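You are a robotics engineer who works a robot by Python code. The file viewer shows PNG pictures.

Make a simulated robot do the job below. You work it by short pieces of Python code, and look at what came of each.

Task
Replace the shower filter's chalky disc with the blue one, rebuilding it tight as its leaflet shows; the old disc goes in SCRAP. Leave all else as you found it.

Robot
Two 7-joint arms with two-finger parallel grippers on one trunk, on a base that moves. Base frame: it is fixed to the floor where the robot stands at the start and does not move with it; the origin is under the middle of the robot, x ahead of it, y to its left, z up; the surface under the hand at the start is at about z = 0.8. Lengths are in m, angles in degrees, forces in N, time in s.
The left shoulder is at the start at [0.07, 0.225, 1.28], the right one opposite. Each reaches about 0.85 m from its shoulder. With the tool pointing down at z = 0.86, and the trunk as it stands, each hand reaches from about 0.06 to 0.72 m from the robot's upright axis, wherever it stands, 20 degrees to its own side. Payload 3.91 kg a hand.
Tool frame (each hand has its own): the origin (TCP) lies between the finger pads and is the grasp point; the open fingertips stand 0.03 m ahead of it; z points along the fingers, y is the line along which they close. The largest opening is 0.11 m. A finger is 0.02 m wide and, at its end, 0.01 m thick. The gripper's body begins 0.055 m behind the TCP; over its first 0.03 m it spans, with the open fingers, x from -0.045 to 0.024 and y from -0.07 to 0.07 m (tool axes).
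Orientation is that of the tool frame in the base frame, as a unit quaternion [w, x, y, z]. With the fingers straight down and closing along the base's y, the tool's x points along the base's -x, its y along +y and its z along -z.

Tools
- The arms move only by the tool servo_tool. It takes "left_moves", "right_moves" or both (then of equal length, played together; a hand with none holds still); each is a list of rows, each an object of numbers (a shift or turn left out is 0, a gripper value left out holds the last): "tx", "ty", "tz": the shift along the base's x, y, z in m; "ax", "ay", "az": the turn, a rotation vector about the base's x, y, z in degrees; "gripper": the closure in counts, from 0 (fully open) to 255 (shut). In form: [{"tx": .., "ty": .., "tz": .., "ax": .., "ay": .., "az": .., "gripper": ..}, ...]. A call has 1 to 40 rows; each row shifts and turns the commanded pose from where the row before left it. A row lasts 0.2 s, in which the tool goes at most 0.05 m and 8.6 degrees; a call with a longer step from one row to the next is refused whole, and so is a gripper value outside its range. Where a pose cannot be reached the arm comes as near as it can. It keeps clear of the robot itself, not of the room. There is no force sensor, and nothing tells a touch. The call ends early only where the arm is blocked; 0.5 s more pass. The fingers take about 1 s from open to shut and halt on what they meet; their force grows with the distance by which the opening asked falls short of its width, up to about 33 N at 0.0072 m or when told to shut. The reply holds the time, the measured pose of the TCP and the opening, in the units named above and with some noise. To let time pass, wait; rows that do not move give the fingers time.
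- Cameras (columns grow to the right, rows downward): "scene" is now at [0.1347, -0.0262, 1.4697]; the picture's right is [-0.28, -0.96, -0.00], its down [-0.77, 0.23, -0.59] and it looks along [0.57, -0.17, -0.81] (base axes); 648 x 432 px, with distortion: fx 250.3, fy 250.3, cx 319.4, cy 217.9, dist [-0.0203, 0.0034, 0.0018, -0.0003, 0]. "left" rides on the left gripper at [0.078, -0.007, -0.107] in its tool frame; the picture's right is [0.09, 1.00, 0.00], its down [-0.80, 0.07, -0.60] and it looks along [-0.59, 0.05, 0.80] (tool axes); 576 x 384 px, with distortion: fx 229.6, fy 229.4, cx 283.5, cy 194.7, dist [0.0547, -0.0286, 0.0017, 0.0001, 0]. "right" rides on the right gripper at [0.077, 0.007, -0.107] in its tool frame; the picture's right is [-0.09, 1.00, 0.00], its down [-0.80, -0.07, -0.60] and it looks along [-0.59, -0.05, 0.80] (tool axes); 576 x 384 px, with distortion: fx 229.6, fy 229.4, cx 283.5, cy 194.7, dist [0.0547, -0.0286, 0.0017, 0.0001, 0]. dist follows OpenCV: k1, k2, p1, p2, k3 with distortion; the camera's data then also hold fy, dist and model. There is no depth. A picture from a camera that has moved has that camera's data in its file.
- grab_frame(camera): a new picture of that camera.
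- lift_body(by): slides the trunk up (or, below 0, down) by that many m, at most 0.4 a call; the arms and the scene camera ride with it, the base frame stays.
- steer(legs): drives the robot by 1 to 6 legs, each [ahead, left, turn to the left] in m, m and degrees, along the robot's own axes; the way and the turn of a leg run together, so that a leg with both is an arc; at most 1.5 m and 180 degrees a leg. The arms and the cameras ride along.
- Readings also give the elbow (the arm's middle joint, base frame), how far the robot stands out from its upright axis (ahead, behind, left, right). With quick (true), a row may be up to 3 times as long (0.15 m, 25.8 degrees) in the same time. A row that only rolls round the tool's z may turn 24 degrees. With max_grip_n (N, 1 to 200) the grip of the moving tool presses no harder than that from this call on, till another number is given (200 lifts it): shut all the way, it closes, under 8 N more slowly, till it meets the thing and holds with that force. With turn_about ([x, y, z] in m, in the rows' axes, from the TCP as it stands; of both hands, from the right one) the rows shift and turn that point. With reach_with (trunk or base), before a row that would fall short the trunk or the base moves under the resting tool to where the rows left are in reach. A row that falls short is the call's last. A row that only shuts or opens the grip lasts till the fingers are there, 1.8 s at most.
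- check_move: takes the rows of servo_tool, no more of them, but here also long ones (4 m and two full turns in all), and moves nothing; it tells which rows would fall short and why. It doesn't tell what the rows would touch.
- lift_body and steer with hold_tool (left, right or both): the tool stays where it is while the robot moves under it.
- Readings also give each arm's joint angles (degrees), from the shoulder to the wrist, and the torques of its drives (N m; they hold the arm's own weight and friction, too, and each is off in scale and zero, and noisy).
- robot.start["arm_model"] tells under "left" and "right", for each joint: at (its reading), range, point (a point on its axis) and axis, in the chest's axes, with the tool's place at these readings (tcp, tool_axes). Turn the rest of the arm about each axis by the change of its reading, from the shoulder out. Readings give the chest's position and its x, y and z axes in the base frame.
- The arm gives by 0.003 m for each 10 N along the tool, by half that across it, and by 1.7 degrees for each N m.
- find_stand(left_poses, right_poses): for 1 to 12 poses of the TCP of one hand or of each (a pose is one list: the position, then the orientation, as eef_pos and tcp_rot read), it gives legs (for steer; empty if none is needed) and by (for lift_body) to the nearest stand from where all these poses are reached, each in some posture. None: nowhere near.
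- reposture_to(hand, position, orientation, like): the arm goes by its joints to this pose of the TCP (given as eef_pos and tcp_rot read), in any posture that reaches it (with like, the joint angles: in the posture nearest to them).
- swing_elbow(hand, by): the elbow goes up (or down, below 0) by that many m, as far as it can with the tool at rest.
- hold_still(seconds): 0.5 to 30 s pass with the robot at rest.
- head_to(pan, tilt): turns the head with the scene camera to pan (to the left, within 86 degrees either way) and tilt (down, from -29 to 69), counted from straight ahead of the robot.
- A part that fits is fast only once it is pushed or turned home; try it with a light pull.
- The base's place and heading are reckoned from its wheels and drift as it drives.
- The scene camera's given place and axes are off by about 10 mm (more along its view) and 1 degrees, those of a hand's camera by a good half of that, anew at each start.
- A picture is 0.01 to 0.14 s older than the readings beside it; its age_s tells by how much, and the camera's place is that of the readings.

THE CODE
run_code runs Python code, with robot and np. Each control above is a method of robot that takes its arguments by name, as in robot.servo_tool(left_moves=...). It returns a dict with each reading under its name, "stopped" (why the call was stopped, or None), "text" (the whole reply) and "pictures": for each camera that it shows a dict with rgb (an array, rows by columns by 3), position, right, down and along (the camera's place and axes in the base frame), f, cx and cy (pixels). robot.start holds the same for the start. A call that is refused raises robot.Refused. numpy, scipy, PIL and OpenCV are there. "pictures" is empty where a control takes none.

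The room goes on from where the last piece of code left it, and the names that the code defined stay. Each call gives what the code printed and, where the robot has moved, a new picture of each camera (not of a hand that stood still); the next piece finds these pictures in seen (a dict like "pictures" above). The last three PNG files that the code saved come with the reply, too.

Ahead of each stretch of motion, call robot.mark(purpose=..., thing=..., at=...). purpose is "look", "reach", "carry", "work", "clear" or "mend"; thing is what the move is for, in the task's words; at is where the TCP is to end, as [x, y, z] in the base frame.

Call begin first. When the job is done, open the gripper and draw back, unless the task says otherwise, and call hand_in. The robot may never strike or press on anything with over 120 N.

Request:
begin()

```text
The code runs in /workdir/runs/start0.
time_s: 0.0
left_eef_pos: [0.5158, -0.0386, 1.1873]
left_tcp_rot: [0.0, 0.001, 1.0, 0.0]
left_grip_width: 0.11
left_joint angles: [125.2, -3.3, -111.3, 67.4, -83.6, 40.9, 156.3]
left_joint torques: [18.01, 4.97, 4.99, -5.03, 0.1, -0.09, 0.0]
left_elbow: [0.3185, 0.1892, 1.448]
right_eef_pos: [0.3967, -0.409, 1.186]
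right_tcp_rot: [-0.001, 0.0, 1.0, 0.001]
right_grip_width: 0.1099
right_joint angles: [-0.6, 139.8, -1.1, 112.8, -63.7, 43.9, 123.4]
right_joint torques: [7.98, 7.45, 4.83, -5.46, 0.06, 0.03, -0.08]
right_elbow: [0.091, -0.4201, 1.5089]
trunk travel left (down, up): [-0.775, 0.165]
robot x, y, heading: [-0.0006, -0.0048, 0.1]
stands out: [0.566, 0.265, 0.282, 0.496]
chest position: [0.0041, -0.0026, 1.2802]
chest axes: [[1.0, 0.0, -0.0037], [0.0, 1.0, 0.0019], [0.0037, -0.0019, 1.0]]
head pan, tilt: [-16.4, 53.5]
at 0 s; pictures: scene, right, left
```

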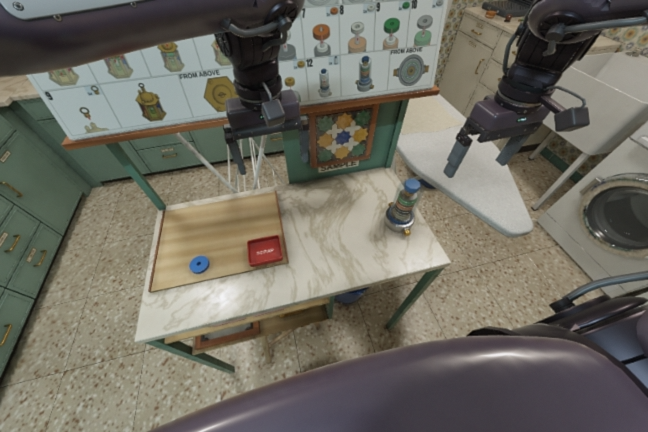

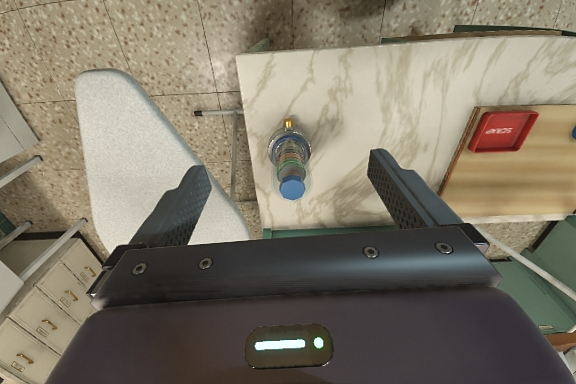

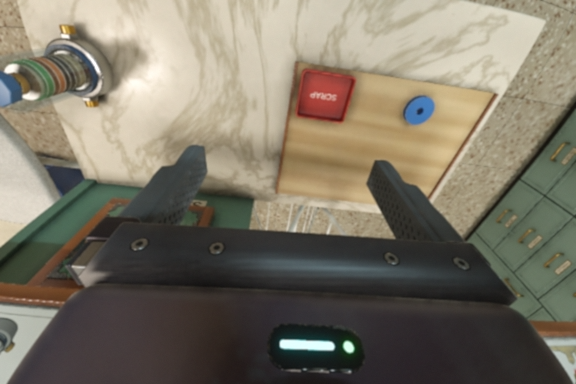

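```python
import numpy as np, cv2
from PIL import Image
print(robot.start.keys())
print(robot.start['arm_model'])
P=robot.start['pictures']
for k,v in P.items():
    print(k,{a:(b if a!='rgb' else b.shape) for a,b in v.items()})
def save(img,name,s=2,crop=None):
    if crop is not None:
        x0,y0,x1,y1=crop; img=img[y0:y1,x0:x1]
    im=Image.fromarray(np.ascontiguousarray(img)); im=im.resize((int(im.width*s),int(im.height*s)),Image.LANCZOS); im.save(name)
save(P['scene']['rgb'],'a.png',2.5)
save(P['scene']['rgb'],'b.png',8,(360,160,450,250))
save(P['left']['rgb'],'c.png',6,(0,10,130,130))
```

```text
dict_keys(['stopped', 'text', 'time_s', 'left_eef_pos', 'left_tcp_rot', 'left_grip_width', 'left_joint angles', 'left_joint torques', 'left_elbow', 'right_eef_pos', 'right_tcp_rot', 'right_grip_width', 'right_joint angles', 'right_joint torques', 'right_elbow', 'trunk travel left (down, up)', 'robot x, y, heading', 'stands out', 'chest position', 'chest axes', 'head pan, tilt', 'pictures', 'arm_model'])
{'left': {'at': [125.23, -3.27, -111.27, 67.37, -83.65, 40.91, 156.26], 'range': [[-66.0, 170.0], [-23.0, 147.0], [-147.0, 147.0], [2.0, 144.0], [-84.0, 84.0], [-115.0, 115.0], [-172.0, 172.0]], 'point': [[0.0652, 0.1575, 0.0001], [0.0652, 0.2275, 0.0], [0.1384, 0.2224, 0.0521], [0.3126, 0.1921, 0.1672], [0.4595, -0.0528, 0.1585], [0.5049, -0.0333, 0.1022], [0.5053, -0.0334, 0.0472]], 'axis': [[0.0, -1.0, 0.0019], [-0.5799, 0.0016, 0.8147], [-0.8133, 0.056, -0.5791], [0.5573, 0.3608, -0.7479], [-0.6864, -0.3066, -0.6594], [-0.4027, 0.9153, -0.0065], [-0.0082, 0.0035, 1.0]], 'slides': [False, False, False, False, False, False, False], 'tcp': [0.5064, -0.0339, -0.0878], 'tool_axes': [[-1.0, -0.0001, -0.0082], [0.0, 1.0, -0.0035], [0.0082, -0.0035, -1.0]]}, 'right': {'at':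 [-0.6, 139.83, -1.15, 112.77, -63.67, 43.94, 123.37], 'range': [[-66.0, 170.0], [-23.0, 147.0], [-147.0, 147.0], [2.0, 144.0], [-84.0, 84.0], [-115.0, 115.0], [-172.0, 172.0]], 'point': [[0.0652, -0.1525, 0.0007], [0.0652, -0.2225, 0.0009], [0.0657, -0.2804, 0.0698], [0.0867, -0.4159, 0.2301], [0.3567, -0.3609, 0.1545], [0.3857, -0.4045, 0.1008], [0.386, -0.4047, 0.0458]], 'axis': [[0.0, -1.0, 0.0019], [-1.0, 0.0, 0.0067], [0.0051, -0.6436, 0.7654], [0.0243, 0.7652, 0.6433], [0.3917, -0.5993, 0.6981], [0.8351, 0.55, 0.0036], [0.0063, -0.0029, -1.0]], 'slides': [False, False, False, False, False, False, False], 'tcp': [0.3869, -0.4051, -0.0892], 'tool_axes': [[-1.0, 0.0001, -0.0063], [0.0001, 1.0, -0.0029], [0.0063, -0.0029, -1.0]]}}
scene {'position': array([ 0.1347, -0.0262,  1.4697]), 'right': array([-2.831e-01, -9.591e-01, -8.000e-04]), 'down': array([-0.7729,  0.2287, -0.5919]), 'along': array([ 0.5679, -0.167 , -0.806 ]), 'f': 250.3, 'cx': 319.4, 'cy': 217.9, 'fy': 250.3, 'dist': array([-0.0203,  0.0034,  0.0018, -0.0003,  0.    ]), 'model': 'radial', 'age_s': 0.101, 'rgb': (432, 648, 3)}
right {'position': array([ 0.3191, -0.4038,  1.2934]), 'right': array([8.790e-02, 9.961e-01, 7.000e-04]), 'down': array([ 0.8021, -0.0712,  0.5929]), 'along': array([ 0.5906, -0.0516, -0.8052]), 'f': 229.6, 'cx': 283.5, 'cy': 194.7, 'fy': 229.4, 'dist': array([ 0.0547, -0.0286,  0.0017,  0.0001,  0.    ]), 'model': 'radial', 'age_s': 0.122, 'rgb': (384, 576, 3)}
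left {'position': array([ 0.4388, -0.0463,  1.2952]), 'right': array([-8.87e-02,  9.96e-01,  1.00e-04]), 'down': array([0.8003, 0.0713, 0.5952]), 'along': array([ 0.5929,  0.053 , -0.8035]), 'f': 229.6, 'cx': 283.5, 'cy': 194.7, 'fy': 229.4, 'dist': array([ 0.0547, -0.0286,  0.0017,  0.0001,  0.    ]), 'model': 'radial', 'age_s': 0.1, 'rgb': (384, 576, 3)}
at 0 s; pictures: a.png, b.png, c.png
```

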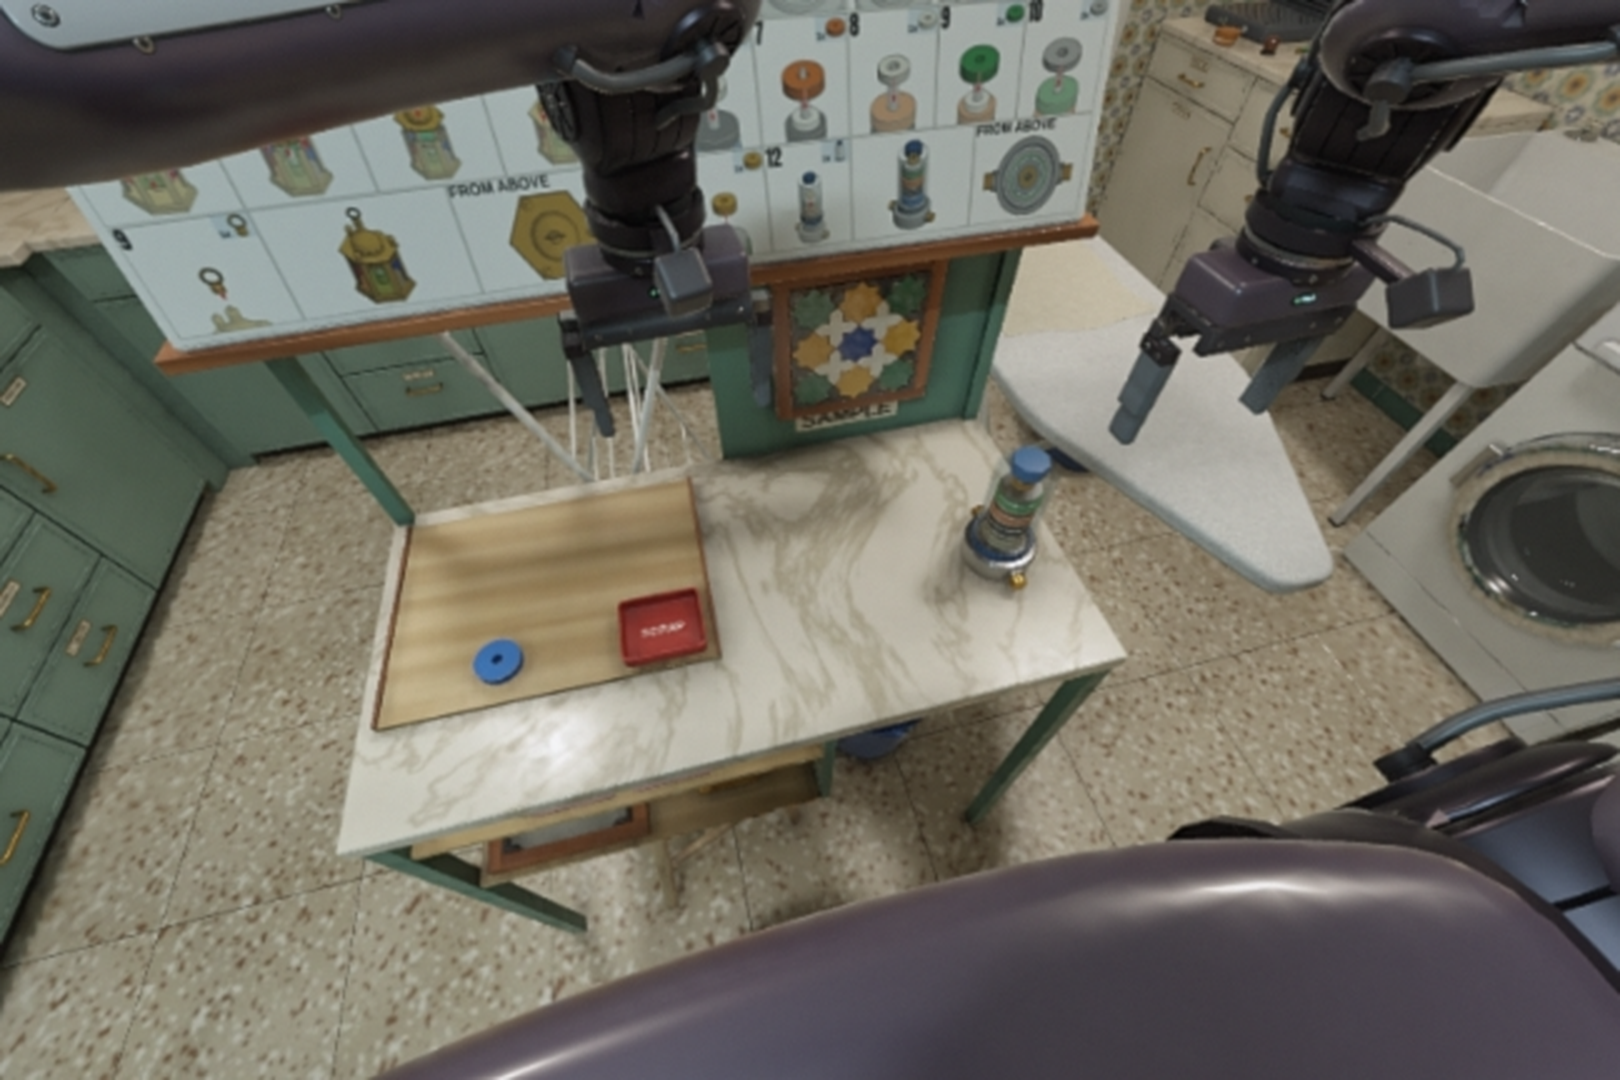

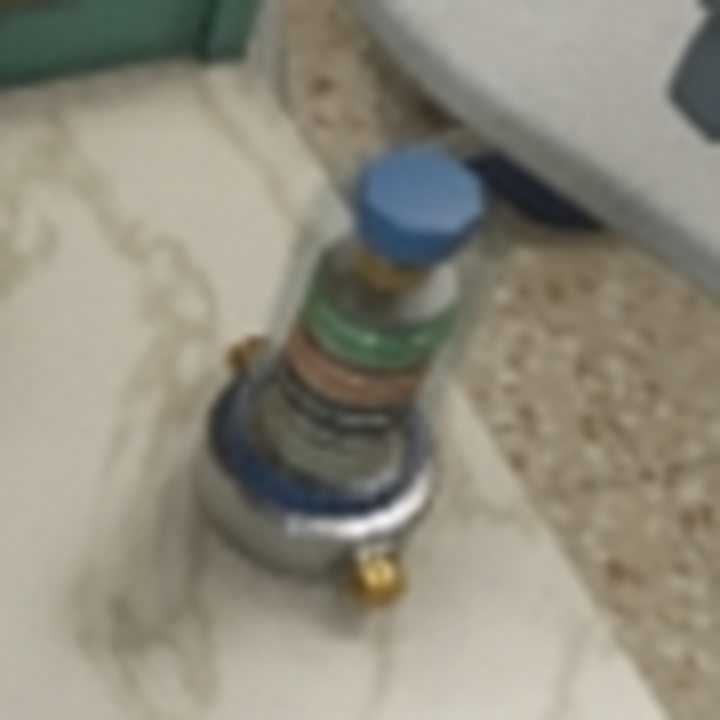

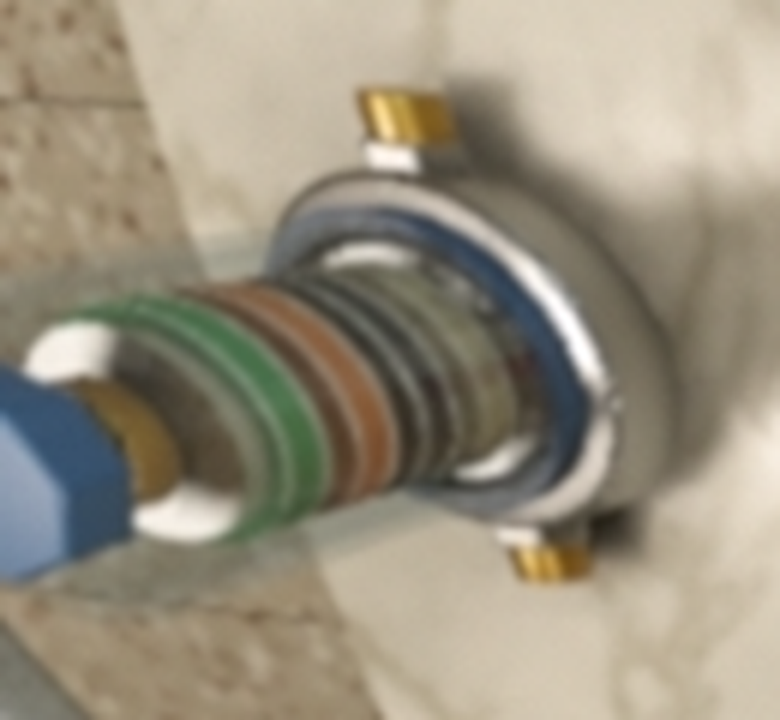

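```python
robot.mark(purpose="look",thing="leaflet",at=[0.3967,-0.409,1.186])
r=robot.head_to(pan=-18,tilt=12)
print(r['text'])
p=robot.grab_frame(camera='scene')['pictures']['scene']
save(p['rgb'],'a.png',2.5)
```

```text
time_s: 1.5
left_eef_pos: [0.5159, -0.0386, 1.1877]
left_tcp_rot: [0.0, 0.001, 1.0, 0.001]
left_grip_width: 0.11
left_joint angles: [125.3, -3.4, -111.4, 67.2, -83.8, 41.1, 156.1]
left_joint torques: [17.56, 5.18, 5.11, -4.44, 0.18, -0.07, 0.04]
left_elbow: [0.3185, 0.1892, 1.448]
right_eef_pos: [0.3966, -0.4087, 1.186]
right_tcp_rot: [-0.001, 0.0, 1.0, 0.001]
right_grip_width: 0.1099
right_joint angles: [-0.6, 139.8, -1.1, 112.8, -63.7, 44.0, 123.4]
right_joint torques: [7.97, 7.5, 4.77, -5.39, 0.06, 0.03, -0.09]
right_elbow: [0.091, -0.4201, 1.5089]
trunk travel left (down, up): [-0.775, 0.165]
robot x, y, heading: [-0.0006, -0.0048, 0.1]
stands out: [0.566, 0.265, 0.282, 0.496]
chest position: [0.0041, -0.0026, 1.2802]
chest axes: [[1.0, 0.0, -0.0037], [0.0, 1.0, 0.0019], [0.0037, -0.0019, 1.0]]
head pan, tilt: [-18.1, 12.1]
at 1 s; pictures: scene, a.png
```

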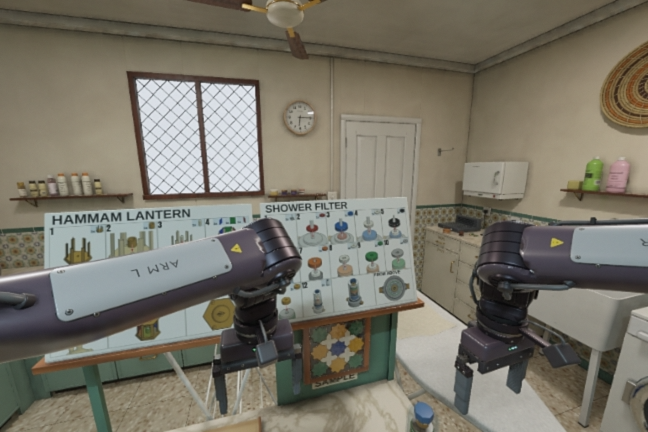

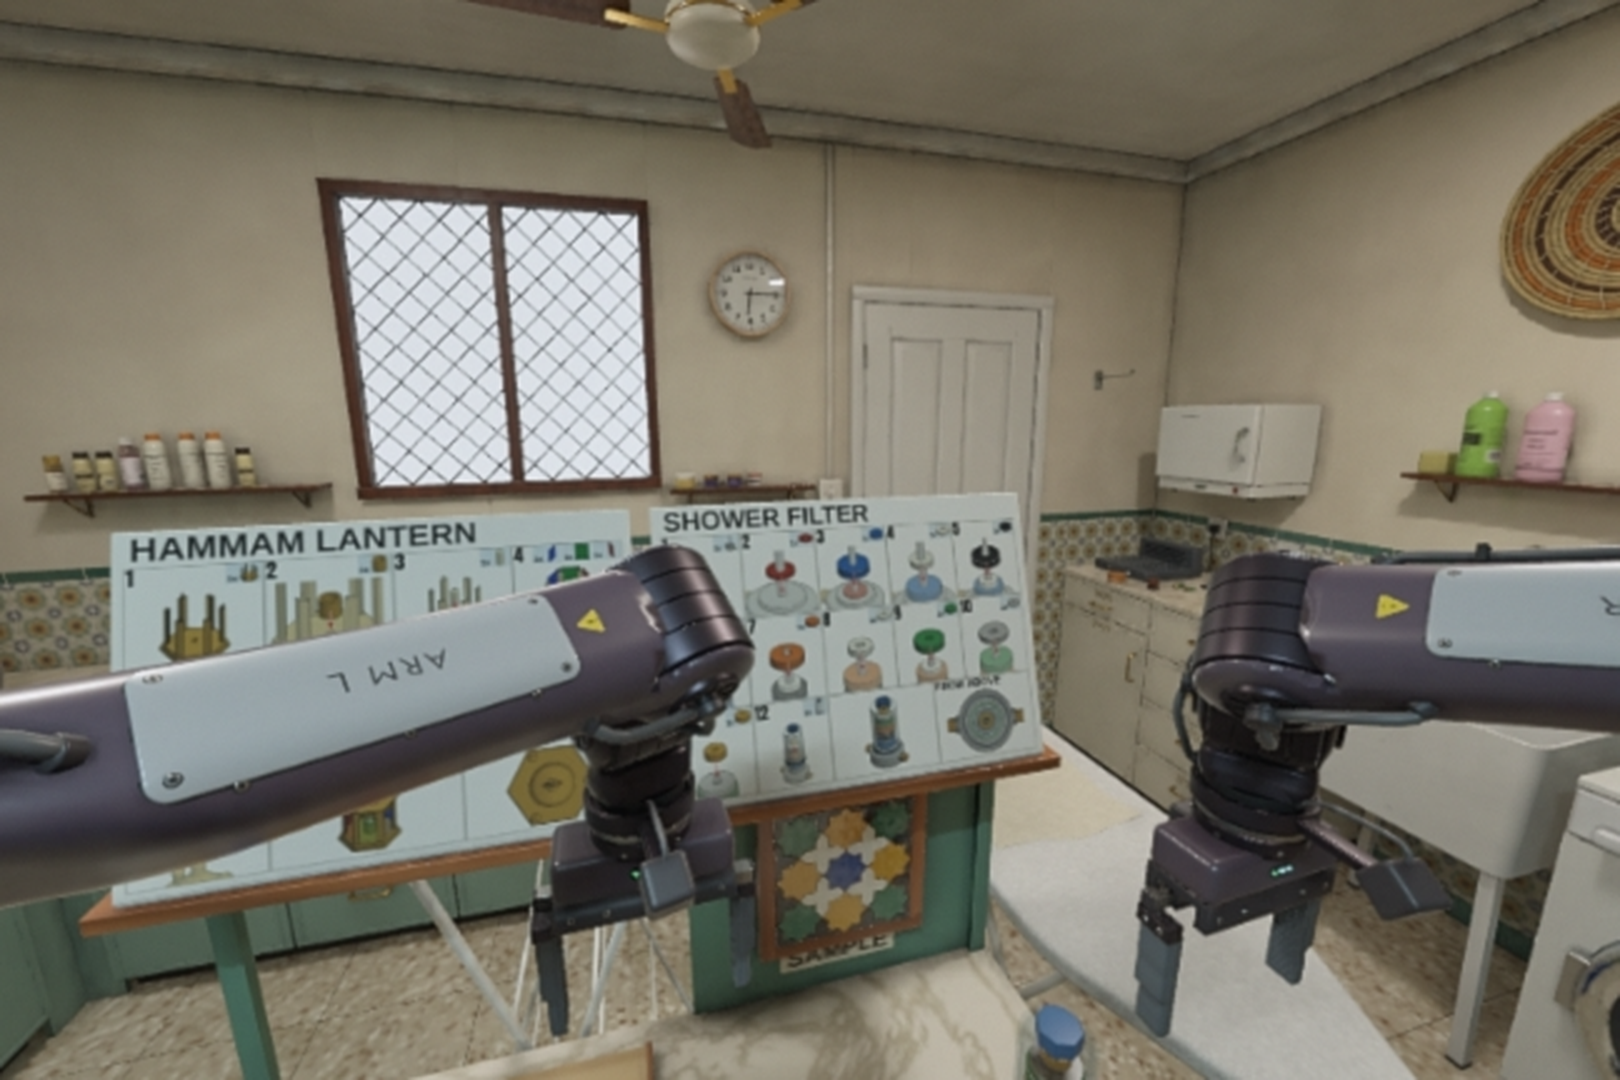

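```python
def grab(cam,n=1):
    ps=[robot.grab_frame(camera=cam)['pictures'][cam] for i in range(n)]
    p=dict(ps[-1]); p['rgb']=np.mean([q['rgb'].astype(np.float32) for q in ps],0).round().astype(np.uint8)
    return p
p=grab('scene',8)
leaf0=p
print({a:b for a,b in p.items() if a!='rgb'})
save(p['rgb'],'a.png',9,(255,190,425,325))
```

```text
{'position': array([ 0.1584, -0.0365,  1.5416]), 'right': array([-3.102e-01, -9.507e-01, -7.000e-04]), 'down': array([-0.2024,  0.0667, -0.977 ]), 'along': array([ 0.9289, -0.303 , -0.2131]), 'f': 250.3, 'cx': 319.4, 'cy': 217.9, 'fy': 250.3, 'dist': array([-0.0203,  0.0034,  0.0018, -0.0003,  0.    ]), 'model': 'radial', 'age_s': 0.117}
at 1 s; pictures: a.png
```

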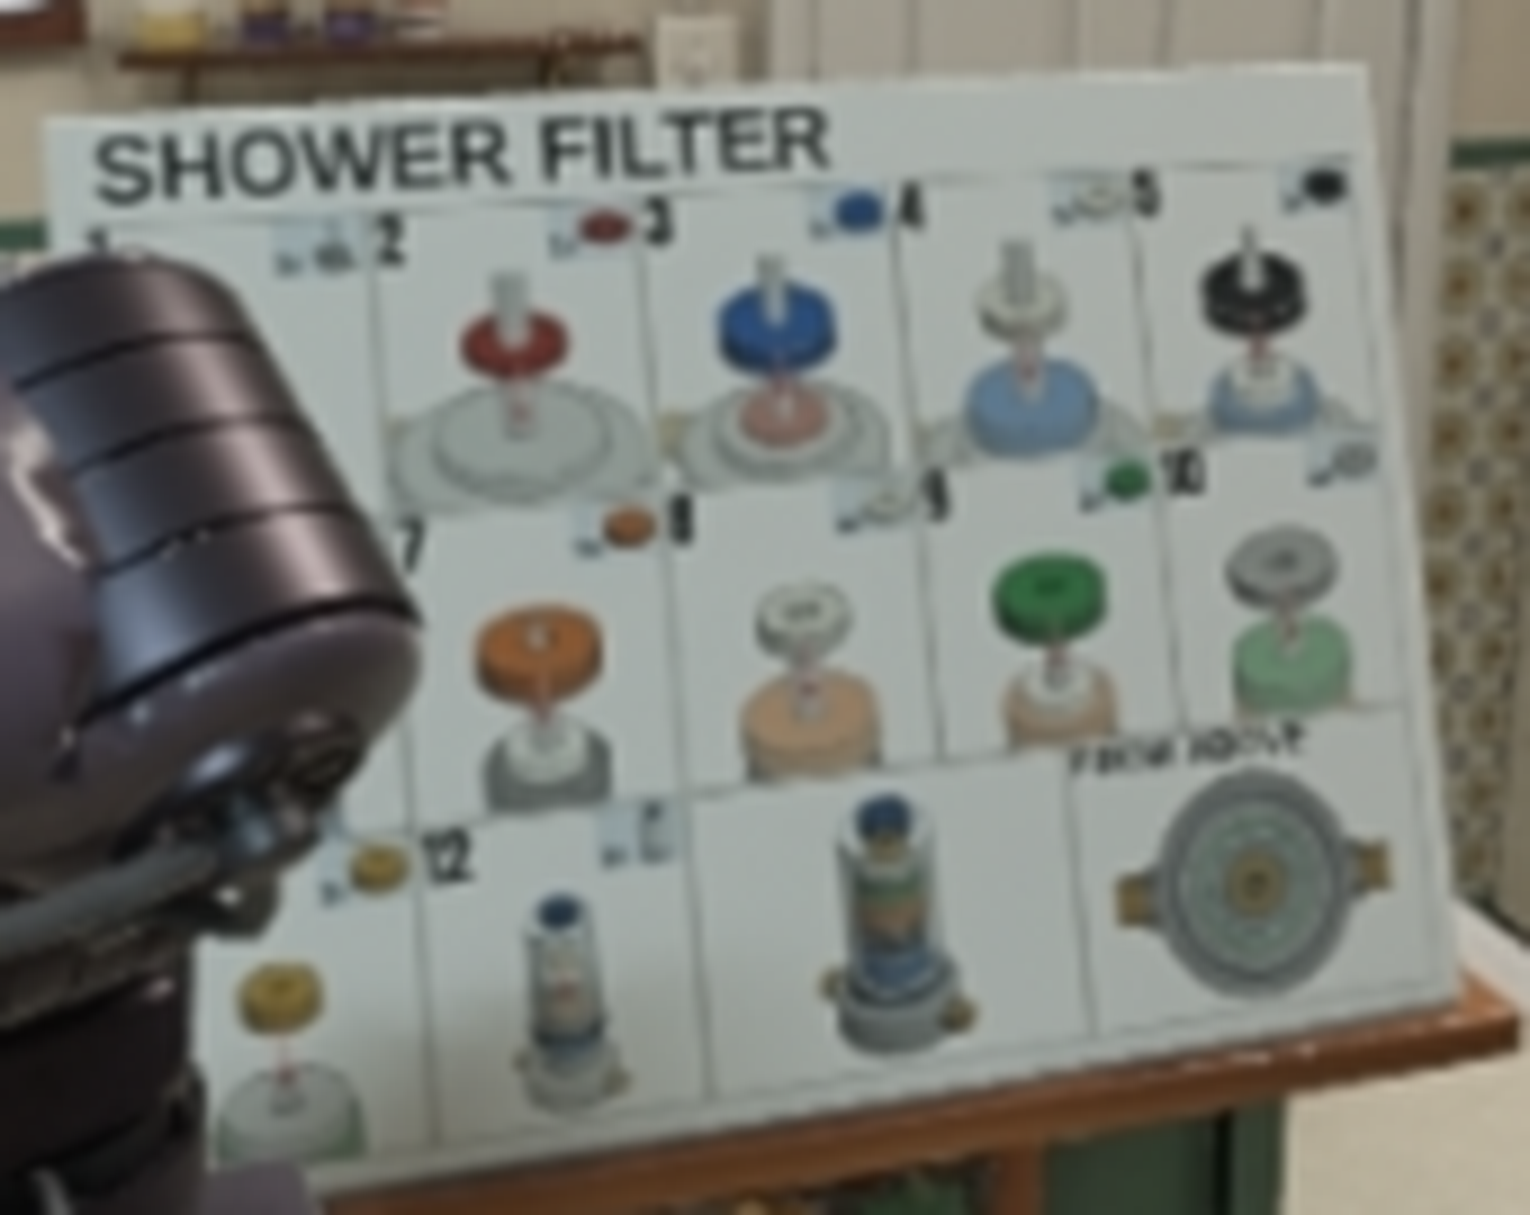

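```python
from scipy.spatial.transform import Rotation as Rot
def K(p): return np.array([[p['f'],0,p['cx']],[0,p.get('fy',p['f']),p['cy']],[0,0,1.]])
def Rc(p):
    R=np.array([p['right'],p['down'],p['along']]).T
    U,S,Vt=np.linalg.svd(R); return U@Vt
def ray(p,uv):
    x=cv2.undistortPointsIter(np.array([[uv]],np.float64),K(p),np.array(p['dist'],float),None,None,(3,50,1e-9))[0,0]
    d=Rc(p)@np.array([x[0],x[1],1.]); return np.array(p['position']),d/np.linalg.norm(d)
def onz(p,uv,z):
    o,d=ray(p,uv); return o+d*(z-o[2])/d[2]
def proj(p,X):
    X=np.atleast_2d(np.array(X,float)); Xc=(X-np.array(p['position']))@Rc(p)
    uv,_=cv2.projectPoints(Xc,np.zeros(3),np.zeros(3),K(p),np.array(p['dist'],float)); return uv[:,0]
def tri(obs):
    A=np.zeros((3,3));b=np.zeros(3)
    for p,uv in obs:
        o,d=ray(p,uv); M=np.eye(3)-np.outer(d,d); A+=M; b+=M@o
    X=np.linalg.solve(A,b); return X,[np.round(proj(p,X)[0]-uv,1) for p,uv in obs]
S0,R0,L0=P['scene'],P['right'],P['left']
R0=grab('right',6);L0=grab('left',6)
save(R0['rgb'],'a.png',10,(250,105,330,215))
save(R0['rgb'],'b.png',3)
save(L0['rgb'],'c.png',3)
```

```text
at 1 s; pictures: a.png, b.png, c.png
```

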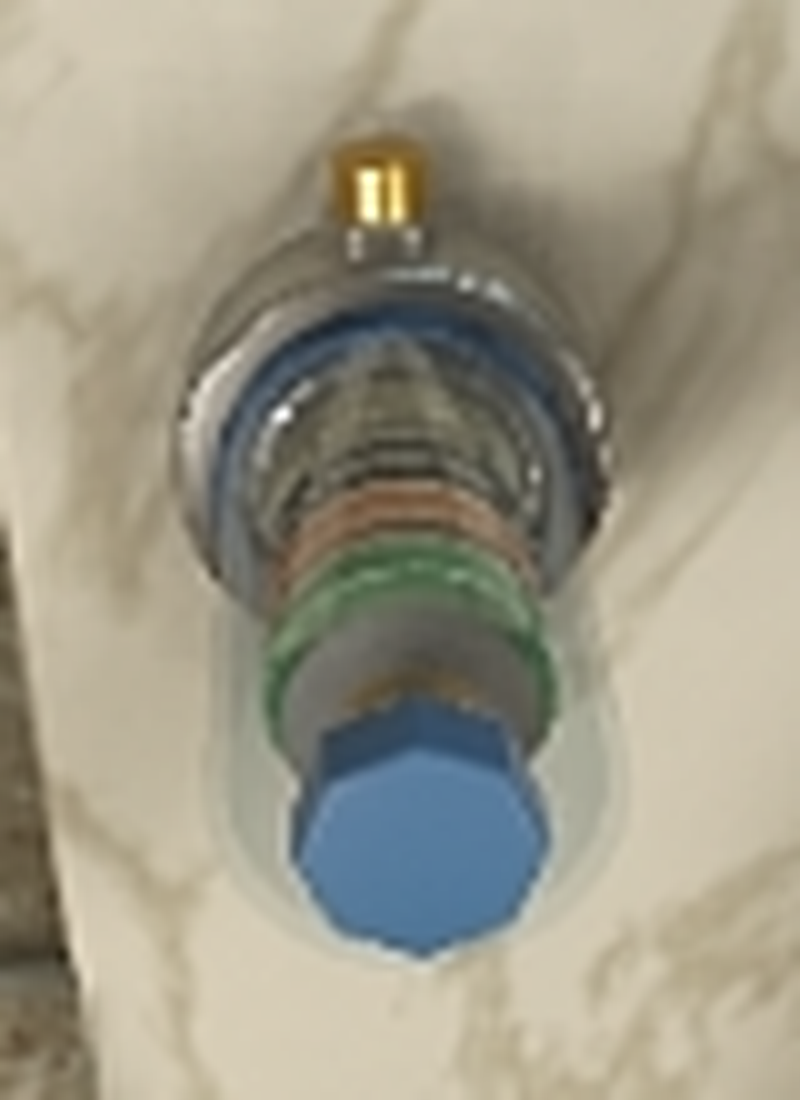

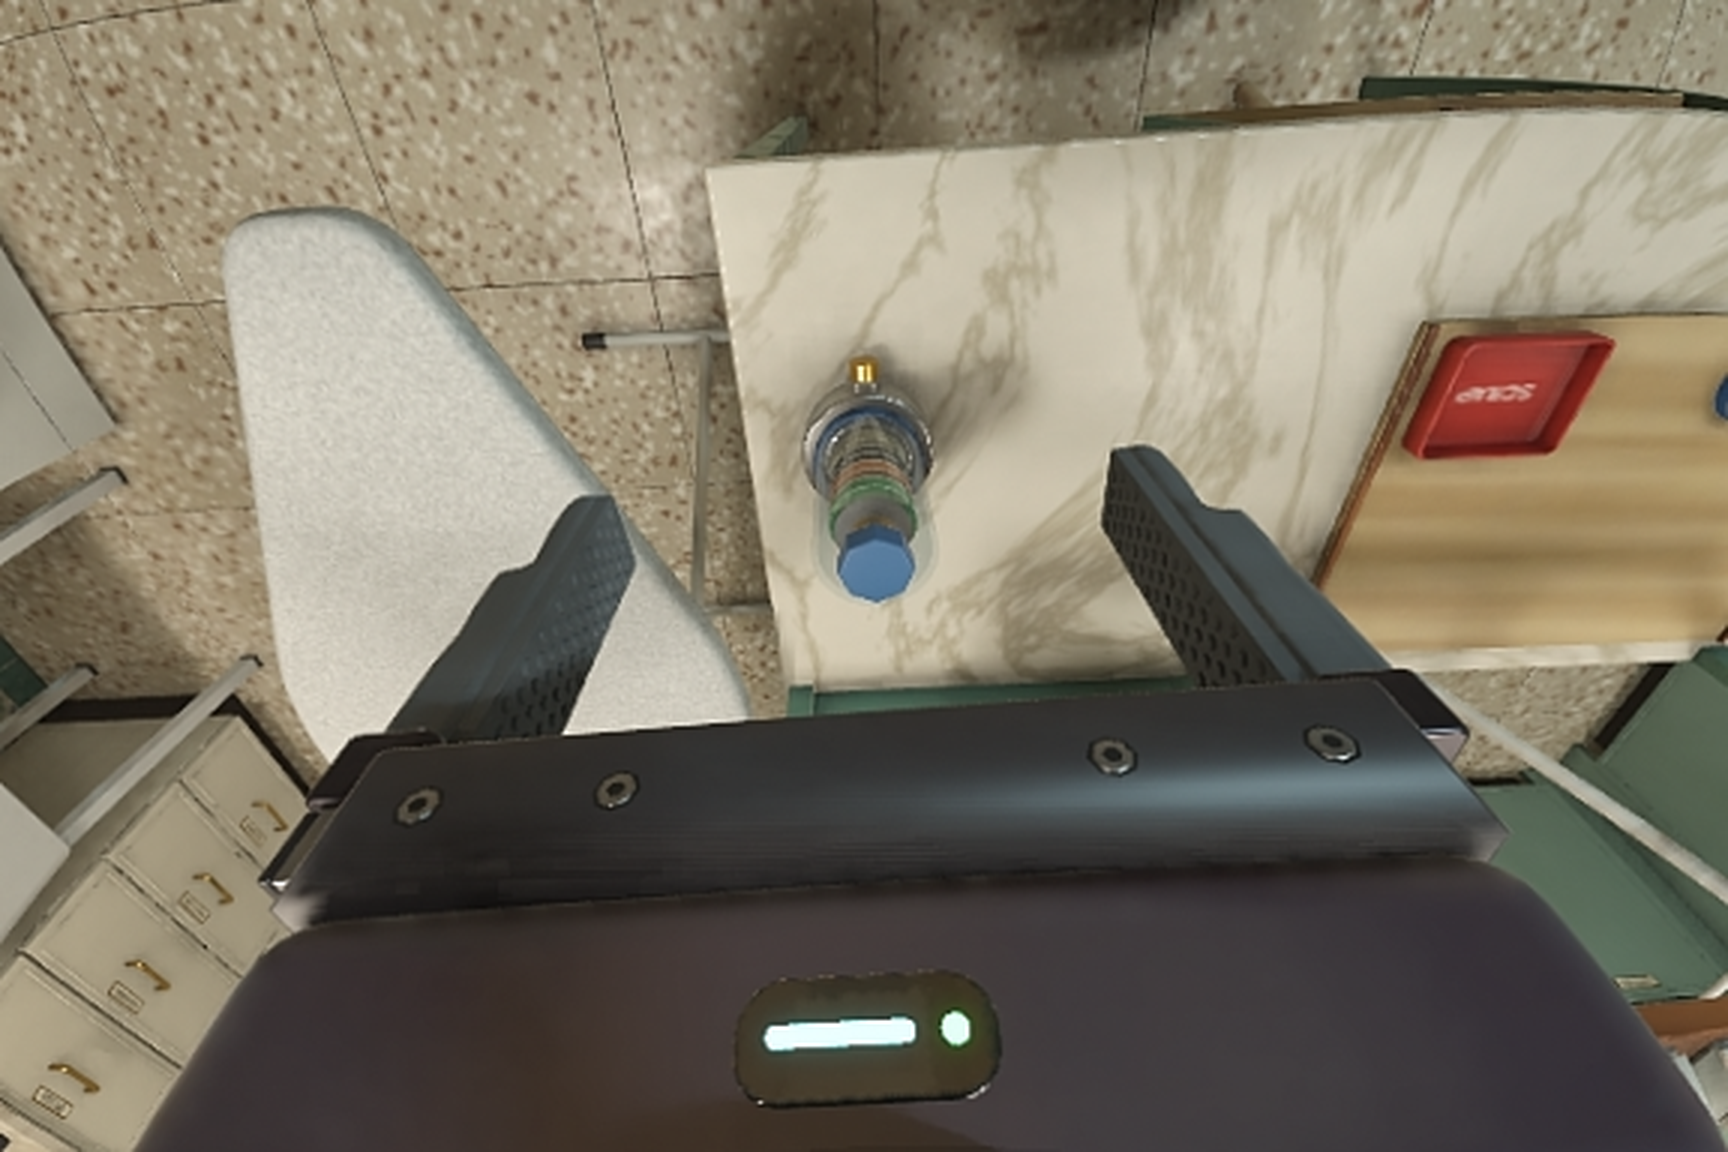

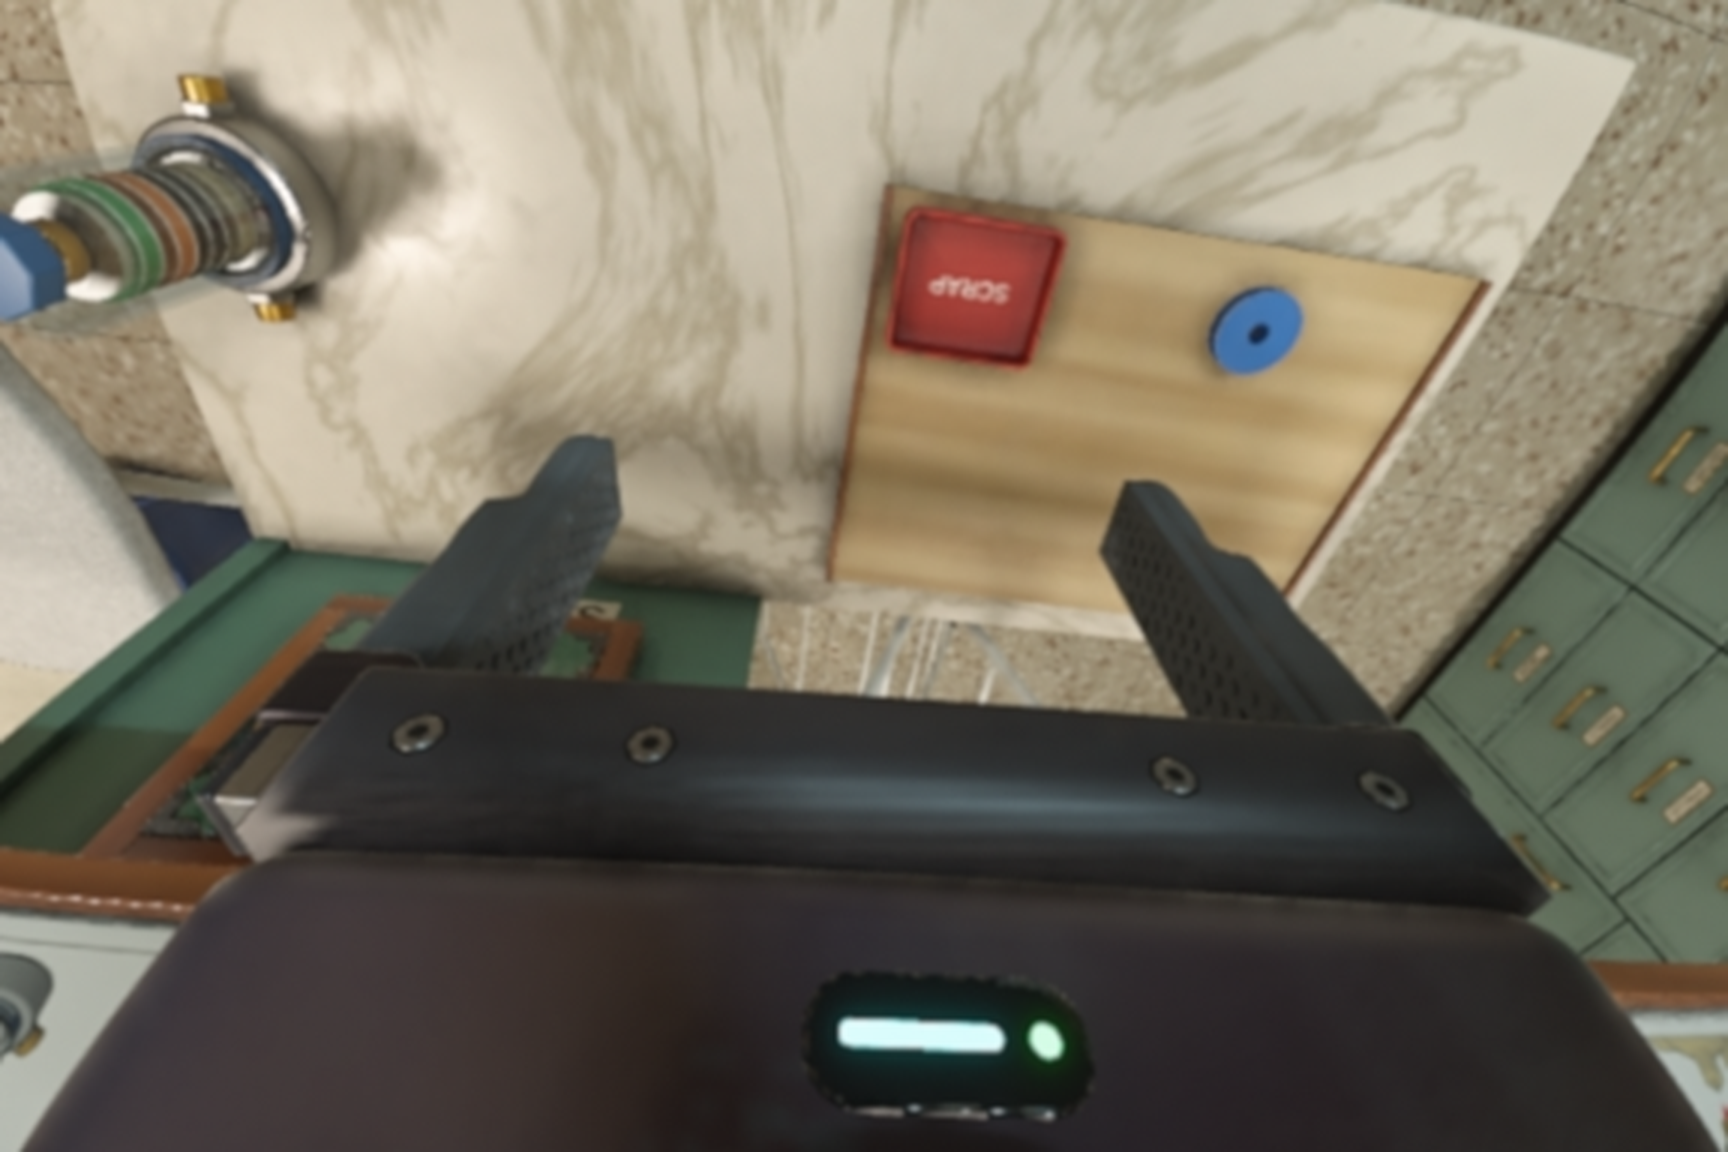

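```python
def U(u,v,s,o=(0,0)): return np.array([(u+.5)/s-.5+o[0],(v+.5)/s-.5+o[1]])
np.set_printoptions(precision=4,suppress=True,linewidth=150)
print('knob top',tri([(S0,U(421,192,8,(360,160))),(R0,U(424,855,10,(250,105))),(leaf0,U(1059,1020,2.5))]))
print('port near',tri([(S0,U(377,578,8,(360,160))),(R0,U(380,180,10,(250,105))),(L0,U(203,88,3))]))
print('port far',tri([(S0,U(245,355,8,(360,160))),(L0,U(275,310,3))]))
print('table corner R near',tri([(S0,U(1126,656,2.5)),(R0,U(707,169,3))]))
print('table corner L near',tri([(S0,U(337,852,2.5)),(L0,U(1634,64,3))]))
print('board corner R near',tri([(S0,U(719,657,2.5)),(L0,U(888,185,3)),(R0,U(1425,322,3))]))
print('board corner L near',tri([(S0,U(374,728,2.5)),(L0,U(1489,282,3))]))
print('board corner R far',tri([(S0,U(691,478,2.5)),(L0,U(829,580,3))]))
print('blue',tri([(S0,U(497,659,2.5)),(L0,U(1259,333,3))]))
print('scrap',tri([(S0,U(663,629,2.5)),(L0,U(969,290,3)),(R0,U(1495,392,3))]))
print('back panel foot R',tri([(S0,U(978,418,2.5)),(L0,U(254,539,3)),(R0,U(789,686,3))]))
print('shelf corner R',tri([(S0,U(1098,226,2.5)),(leaf0,U(1060,758,2.5))]))
print('sheet BR',tri([(S0,U(1088,215,2.5)),(leaf0,U(1043,748,2.5))]))
```

```text
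knob top (array([ 0.5309, -0.4097,  0.9809]), [array([ 0.6, -3.8]), array([-1.1, -4.2]), array([-1.5,  2. ])])
port near (array([ 0.4794, -0.4116,  0.8067]), [array([-1.6, -1.9]), array([-1.5, -3. ]), array([-0.3, -0.8])])
port far (array([ 0.611 , -0.4328,  0.7807]), [array([ 0.7, -0.9]), array([ 1.8, -0.9])])
table corner R near (array([ 0.3545, -0.5012,  0.779 ]), [array([-1.8, -1.4]), array([-2.1, -3.5])])
table corner L near (array([0.3874, 0.3945, 0.7919]), [array([-4.5, -1.7]), array([-5. , -4.3])])
board corner R near (array([ 0.4918, -0.022 ,  0.7891]), [array([-2.8, -2. ]), array([-2.1, -2.4]), array([-1.4, -2. ])])
board corner L near (array([0.5083, 0.3644, 0.8064]), [array([-4.6, -2.4]), array([-5.1, -4.9])])
board corner R far (array([ 0.8728, -0.042 ,  0.6936]), [array([-2.8, -0.4]), array([-3.3, -1.5])])
blue (array([0.5523, 0.2306, 0.8099]), [array([-4. , -1.8]), array([-4.7, -4.1])])
scrap (array([0.5435, 0.0371, 0.8015]), [array([-3.4, -2.4]), array([-2.6, -3.5]), array([-1.6, -1.6])])
back panel foot R (array([ 0.7896, -0.5096,  0.7982]), [array([-1.5, -4. ]), array([ 0.2, -3.6]), array([-1.1, -2.6])])
shelf corner R (array([ 0.7548, -0.5877,  1.096 ]), [array([0.8, 0. ]), array([-0.7, -0. ])])
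sheet BR (array([ 0.771 , -0.5772,  1.1033]), [array([-0.3, -0. ]), array([0.3, 0. ])])
at 1 s; pictures: none, as the robot has not moved
```

```python
from scipy.optimize import least_squares
AM=robot.start['arm_model']
def fk(hand,q,full=False):
    m=AM[hand]; R=np.eye(3); t=np.zeros(3); pts=[]
    for i in range(7):
        a=np.array(m['axis'][i]); a=a/np.linalg.norm(a); p=np.array(m['point'][i])
        pts.append(R@p+t)
        Ri=Rot.from_rotvec(a*np.radians(q[i]-m['at'][i])).as_matrix()
        t=R@(p-Ri@p)+t; R=R@Ri
    T=np.array(m['tool_axes']).T
    out=(R@np.array(m['tcp'])+t, R@T)
    return out+(np.array(pts),) if full else out
def toolR(az,pitch,roll=0):
    # z points to azimuth az, pitched down by pitch; camera (tool x) on top / far side for roll=0
    a,p=np.radians(az),np.radians(pitch)
    z=np.array([np.cos(a)*np.cos(p),np.sin(a)*np.cos(p),-np.sin(p)])
    x=np.array([np.cos(a)*np.sin(p),np.sin(a)*np.sin(p),np.cos(p)])
    R=np.array([x,np.cross(z,x),z]).T
    return R@Rot.from_euler('z',roll,degrees=True).as_matrix()
def quat(R):
    q=Rot.from_matrix(R).as_quat(); return [float(q[3]),float(q[0]),float(q[1]),float(q[2])]
def Rq(q): return Rot.from_quat([q[1],q[2],q[3],q[0]]).as_matrix()
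def ik(hand,pos,R,chest,q0=None,n=8,seed=0):
    rng=np.random.default_rng(seed); rg=np.array(AM[hand]['range']); mid=rg.mean(1); half=(rg[:,1]-rg[:,0])/2
    sols=[]
    for k in range(n):
        s=np.clip(np.array(q0,float),rg[:,0]+.1,rg[:,1]-.1) if (q0 is not None and k==0) else mid+half*rng.uniform(-.7,.7,7)
        def f(q):
            p,Rr=fk(hand,q)
            return np.r_[(p+chest-pos)*1000,Rot.from_matrix(Rr@R.T).as_rotvec()*200,((q-mid)/half)**3*1.0]
        o=least_squares(f,s,bounds=(rg[:,0],rg[:,1]),max_nfev=60)
        e=np.linalg.norm(o.fun[:6]); sols.append((e+np.linalg.norm(o.fun[6:]),e,o.x))
    sols.sort(key=lambda s:s[0]); return sols[0][1],sols[0][2]
print(fk('left',AM['left']['at']))
F=np.array([0.535,-0.41,0.8])
import time
for by,bx,dz in [(-0.28,0.0,-0.1),(-0.28,0.04,-0.15)]:
    ch=np.array([bx,by,1.28+dz]); print('stand',bx,by,dz)
    for name,h,pos,R in [('hold-35','left',F+[0,0,.025],toolR(-35,25)),('hold-60','left',F+[0,0,.025],toolR(-60,25)),('blue','left',np.array([.55,.23,.835]),toolR(0,90)),('blue45','left',np.array([.55,.23,.82]),toolR(0,45)),
        ('rodL','left',F+[0,0,.2],toolR(-40,90)),('rodL45','left',F+[0,0,.18],toolR(-40,45)),('knob','right',F+[0,0,.19],toolR(0,90)),('knobup','right',F+[0,0,.33],toolR(0,90)),('R30','right',F+[0,0,.07],toolR(20,30))]:
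        e,q=ik(h,pos,R,ch,n=3); print(name,round(e,1),q.round(0),(fk(h,q,True)[2][3]+ch).round(2))
```

```text
(array([ 0.5064, -0.0339, -0.0878]), array([[-1.    ,  0.    ,  0.0082],
       [-0.0001,  1.    , -0.0035],
       [-0.0082, -0.0035, -1.    ]]))
stand 0.0 -0.28 -0.1
hold-35 0.0 [  62.   17. -106.   89.   14.  -41. -104.] [0.32 0.01 1.04]
hold-60 0.1 [  65.   22. -104.   85.    2.  -10. -109.] [0.32 0.04 1.05]
blue 80.6 [  72.   39. -147.    2.   84.  107.   44.] [0.29 0.13 1.09]
blue45 0.0 [  -3.   53.    9.   85.  -43.  -20. -123.] [0.08 0.19 1.  ]
rodL 8.1 [ 118.  -23. -129.   51.  -62.   51.  -51.] [ 0.31 -0.18  1.3 ]
rodL45 0.0 [ 104.   11. -107.   96.  -43.  -20.  -47.] [ 0.36 -0.01  1.25]
knob 0.0 [ 123.   20. -127.   87.  -67.   32.  -27.] [ 0.31 -0.59  1.33]
knobup 58.3 [ 121.   11. -147.   48.   84.  115.  100.] [ 0.33 -0.55  1.32]
R30 0.0 [  58.   60.  -94.  117.    5.  -39. -103.] [ 0.2  -0.75  1.09]
stand 0.04 -0.28 -0.15
hold-35 0.1 [  74.   18. -114.  102.   10.  -51.  -92.] [0.38 0.02 1.04]
hold-60 0.0 [  37.   24.  -65.   99.  -20.  -22. -132.] [0.28 0.05 0.91]
blue 57.8 [  75.   40. -147.    2.   84.  112.   45.] [0.33 0.13 1.05]
blue45 0.1 [  -1.   35.   35.   94.  -66.  -36. -132.] [0.12 0.13 0.89]
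rodL 0.0 [ 129.  -22. -127.   61.  -59.   57.  -44.] [ 0.32 -0.18  1.29]
rodL45 0.0 [ 111.   12. -103.  104.  -50.  -18.  -38.] [ 0.38 -0.01  1.23]
knob 99.4 [ 112.   10. -147.   50.   84.  115.  101.] [ 0.39 -0.55  1.23]
knobup 53.4 [ 133.   14. -147.   62.   84.  115.  105.] [ 0.33 -0.56  1.32]
R30 0.0 [  -0.   45.  -24.  129.  -16.  -46. -128.] [ 0.12 -0.71  0.91]
at 1 s; pictures: none, as the robot has not moved
```

```python
def skew(a): return np.array([[0,-a[2],a[1]],[a[2],0,-a[0]],[-a[1],a[0],0]])
ARM={}
for h in ('left','right'):
    m=AM[h]; ax=np.array(m['axis']); ax/=np.linalg.norm(ax,axis=1)[:,None]
    ARM[h]=dict(ax=ax,pt=np.array(m['point']),at=np.array(m['at']),rg=np.array(m['range']),tcp=np.array(m['tcp']),T=np.array(m['tool_axes']).T,S=[skew(a) for a in ax],S2=[skew(a)@skew(a) for a in ax])
def fkj(h,q):
    A=ARM[h]; R=np.eye(3); t=np.zeros(3); pts=np.zeros((7,3)); axs=np.zeros((7,3)); d=np.radians(q-A['at'])
    for i in range(7):
        p=A['pt'][i]; pts[i]=R@p+t; axs[i]=R@A['ax'][i]
        Ri=np.eye(3)+np.sin(d[i])*A['S'][i]+(1-np.cos(d[i]))*A['S2'][i]
        t=R@(p-Ri@p)+t; R=R@Ri
    P_=R@A['tcp']+t
    J=np.vstack([np.cross(axs,P_-pts).T,axs.T*0.2])
    return P_,R@A['T'],J,pts
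def ik1(h,pos,R,q,it=80):
    A=ARM[h]; rg=A['rg']; mid=rg.mean(1); half=(rg[:,1]-rg[:,0])/2; q=np.array(q,float)
    for k in range(it):
        p,Rr,J,pts=fkj(h,q)
        e=np.r_[pos-p,0.2*cv2.Rodrigues(R@Rr.T)[0].ravel()]
        u=(q-mid)/half
        W=1/(1+20*np.abs(u)**12)
        Jp=(W[:,None]*J.T)@np.linalg.inv(J@(W[:,None]*J.T)+1e-5*np.eye(6))
        dq=Jp@e+(np.eye(7)-Jp@J)@(-0.15*u**7 if k<it-10 else np.zeros(7))
        dq=np.degrees(dq); s=np.abs(dq).max()
        if s>20: dq*=20/s
        q=np.clip(q+dq,rg[:,0],rg[:,1])
    return np.linalg.norm(e)*1000,q,np.min(np.minimum(q-rg[:,0],rg[:,1]-q))
def ik(h,pos,R,chest,q0=None,n=10):
    rng=np.random.default_rng(1); rg=ARM[h]['rg']; mid=rg.mean(1); half=(rg[:,1]-rg[:,0])/2
    seeds=([q0] if q0 is not None else [ARM[h]['at']])+[mid+half*rng.uniform(-.7,.7,7) for i in range(n-1)]
    sols=[ik1(h,np.array(pos)-chest,R,s) for s in seeds]
    sols.sort(key=lambda s:(round(s[0]/2),-s[2])); return sols[0]
t0=time.time()
for by,bx,dz in [(-0.28,0.0,0),(-0.28,0.04,0),(-0.28,0.04,-0.1),(-0.33,0.05,-0.05)]:
    ch=np.array([bx,by,1.28+dz]); print('stand',bx,by,dz)
    for name,h,pos,R in [('hold-35','left',F+[0,0,.025],toolR(-35,25)),('hold-60','left',F+[0,0,.025],toolR(-60,25)),('blue','left',np.array([.55,.23,.835]),toolR(-40,90)),('blue45','left',np.array([.55,.23,.82]),toolR(10,45)),
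        ('rodL','left',F+[0,0,.2],toolR(-90,90)),('rodL45','left',F+[0,0,.18],toolR(-40,45)),('knob','right',F+[0,0,.19],toolR(90,90)),('knobup','right',F+[0,0,.33],toolR(90,90)),('lowR','right',F+[0,0,.06],toolR(90,90)),('R30','right',F+[0,0,.07],toolR(20,30))]:
        e,q,mg=ik(h,pos,R,ch,n=6); print(name,round(e,1),round(mg),q.round(0),(fkj(h,q)[3][3]+ch).round(2))
print(time.time()-t0)
```

```text
stand 0.0 -0.28 0
hold-35 0.0 34 [  44.   11.  -99.   70.   22.  -27. -119.] [ 0.27 -0.02  1.06]
hold-60 0.0 38 [  50.   15.  -98.   66.    6.    0. -120.] [0.29 0.01 1.09]
blue 0.0 27 [ 34.  19.  25.  49.  -7. -88. 116.] [0.24 0.05 1.06]
blue45 0.0 68 [  11.   63.  -35.   76.  -14.  -15. -104.] [0.11 0.21 1.14]
rodL 40.6 0 [  44.  -23.  -33.   57.   23. -108.  109.] [ 0.27 -0.18  1.1 ]
rodL45 0.0 3 [  9. -20. -30.  93.  11. -66. 157.] [ 0.13 -0.17  1.01]
knob 19.6 0 [  26.   -5.  -10.   92.    0. -115.  101.] [ 0.22 -0.47  1.02]
knobup 57.8 0 [ -64.  147.   71.   82.  -84.   24. -125.] [ 0.3  -0.65  1.39]
lowR 0.0 15 [  19.   -4.   -9.   80.   -5. -100.  105.] [ 0.18 -0.48  1.01]
R30 0.0 42 [  48.   52.  -98.  102.   20.  -32. -111.] [ 0.21 -0.73  1.14]
stand 0.04 -0.28 0
hold-35 0.0 36 [  42.   13. -102.   76.   28.  -31. -122.] [ 0.3  -0.01  1.06]
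hold-60 0.0 42 [  48.   19. -100.   75.    9.   -5. -122.] [0.32 0.02 1.08]
blue 0.0 23 [ 26.  16.  31.  62. -11. -92. 117.] [0.24 0.04 1.03]
blue45 0.0 61 [  5.  71. -40.  83.  -7. -15. -97.] [0.13 0.23 1.17]
rodL 1.0 0 [  39.  -23.  -41.   67.   28. -113.  109.] [ 0.29 -0.18  1.08]
rodL45 0.0 5 [  3. -18. -36. 100.  19. -67. 153.] [ 0.14 -0.16  1.  ]
knob 34.2 0 [  20.   -4.  -11.  102.    0. -115.  102.] [ 0.23 -0.48  1.01]
knobup 23.7 0 [ -62.  147.   72.   94.  -84.   24. -118.] [ 0.34 -0.65  1.4 ]
lowR 0.0 13 [  12.   -3.  -12.   90.    1. -102.  101.] [ 0.19 -0.49  0.99]
R30 0.0 36 [  45.   55. -100.  108.   27.  -33. -117.] [ 0.24 -0.74  1.14]
stand 0.04 -0.28 -0.1
hold-35 0.0 42 [  51.   19.  -99.   95.   20.  -43. -120.] [0.33 0.03 1.  ]
hold-60 0.0 49 [  53.   26.  -92.   93.   -2.  -15. -120.] [0.33 0.06 1.01]
blue 0.0 17 [ 95.   7. 117.  63.  67.  17. -22.] [0.4 0.  1.2]
blue45 0.0 46 [-16.  84. -13.  98. -16. -17. -86.] [0.11 0.25 1.14]
rodL 56.9 0 [  46.  -23.  -34.   72.   15. -115.  119.] [ 0.31 -0.18  1.01]
rodL45 0.0 12 [  29.  -11.  -30.  100.  -67.  -79. -116.] [ 0.26 -0.12  0.93]
knob 22.7 0 [ -66.  147.   71.   95.  -82.   20. -117.] [ 0.35 -0.65  1.28]
knobup 54.1 0 [ -45.  147.   63.   88.  -84.   41. -124.] [ 0.3  -0.65  1.36]
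lowR 12.1 0 [  17.   -4.  -12.  100.    0. -115.  102.] [ 0.21 -0.48  0.9 ]
R30 0.0 21 [  57.   64.  -98.  123.   13.  -41. -108.] [ 0.23 -0.76  1.1 ]
stand 0.05 -0.33 -0.05
hold-35 0.0 45 [  46.   26. -102.   94.   27.  -35. -124.] [0.31 0.01 1.03]
hold-60 0.0 48 [  50.   32.  -96.   91.    4.   -8. -124.] [0.32 0.04 1.06]
blue 0.0 17 [ 29.  21.  36.  62. -19. -98. 118.] [0.27 0.01 1.  ]
blue45 0.0 59 [ -6.  79. -27.  85. -11.  -9. -92.] [0.13 0.19 1.16]
rodL 38.7 0 [  34.  -22.  -30.   83.    1. -115.  126.] [ 0.28 -0.22  1.01]
rodL45 0.0 7 [  3. -16. -35. 112.  25. -77. 145.] [ 0.15 -0.2   0.95]
knob 70.4 0 [  25.   -8.  -17.  103.    0. -115.  109.] [ 0.26 -0.5   0.97]
knobup 70.6 0 [ -56.  147.   73.   92.  -84.   31. -114.] [ 0.33 -0.7   1.37]
lowR 0.0 5 [  15.   -4.  -20.   95.    4. -110.  106.] [ 0.21 -0.53  0.95]
R30 0.0 28 [  48.   52.  -99.  116.   26.  -44. -119.] [ 0.26 -0.78  1.09]
6.950577735900879
at 1 s; pictures: none, as the robot has not moved
```

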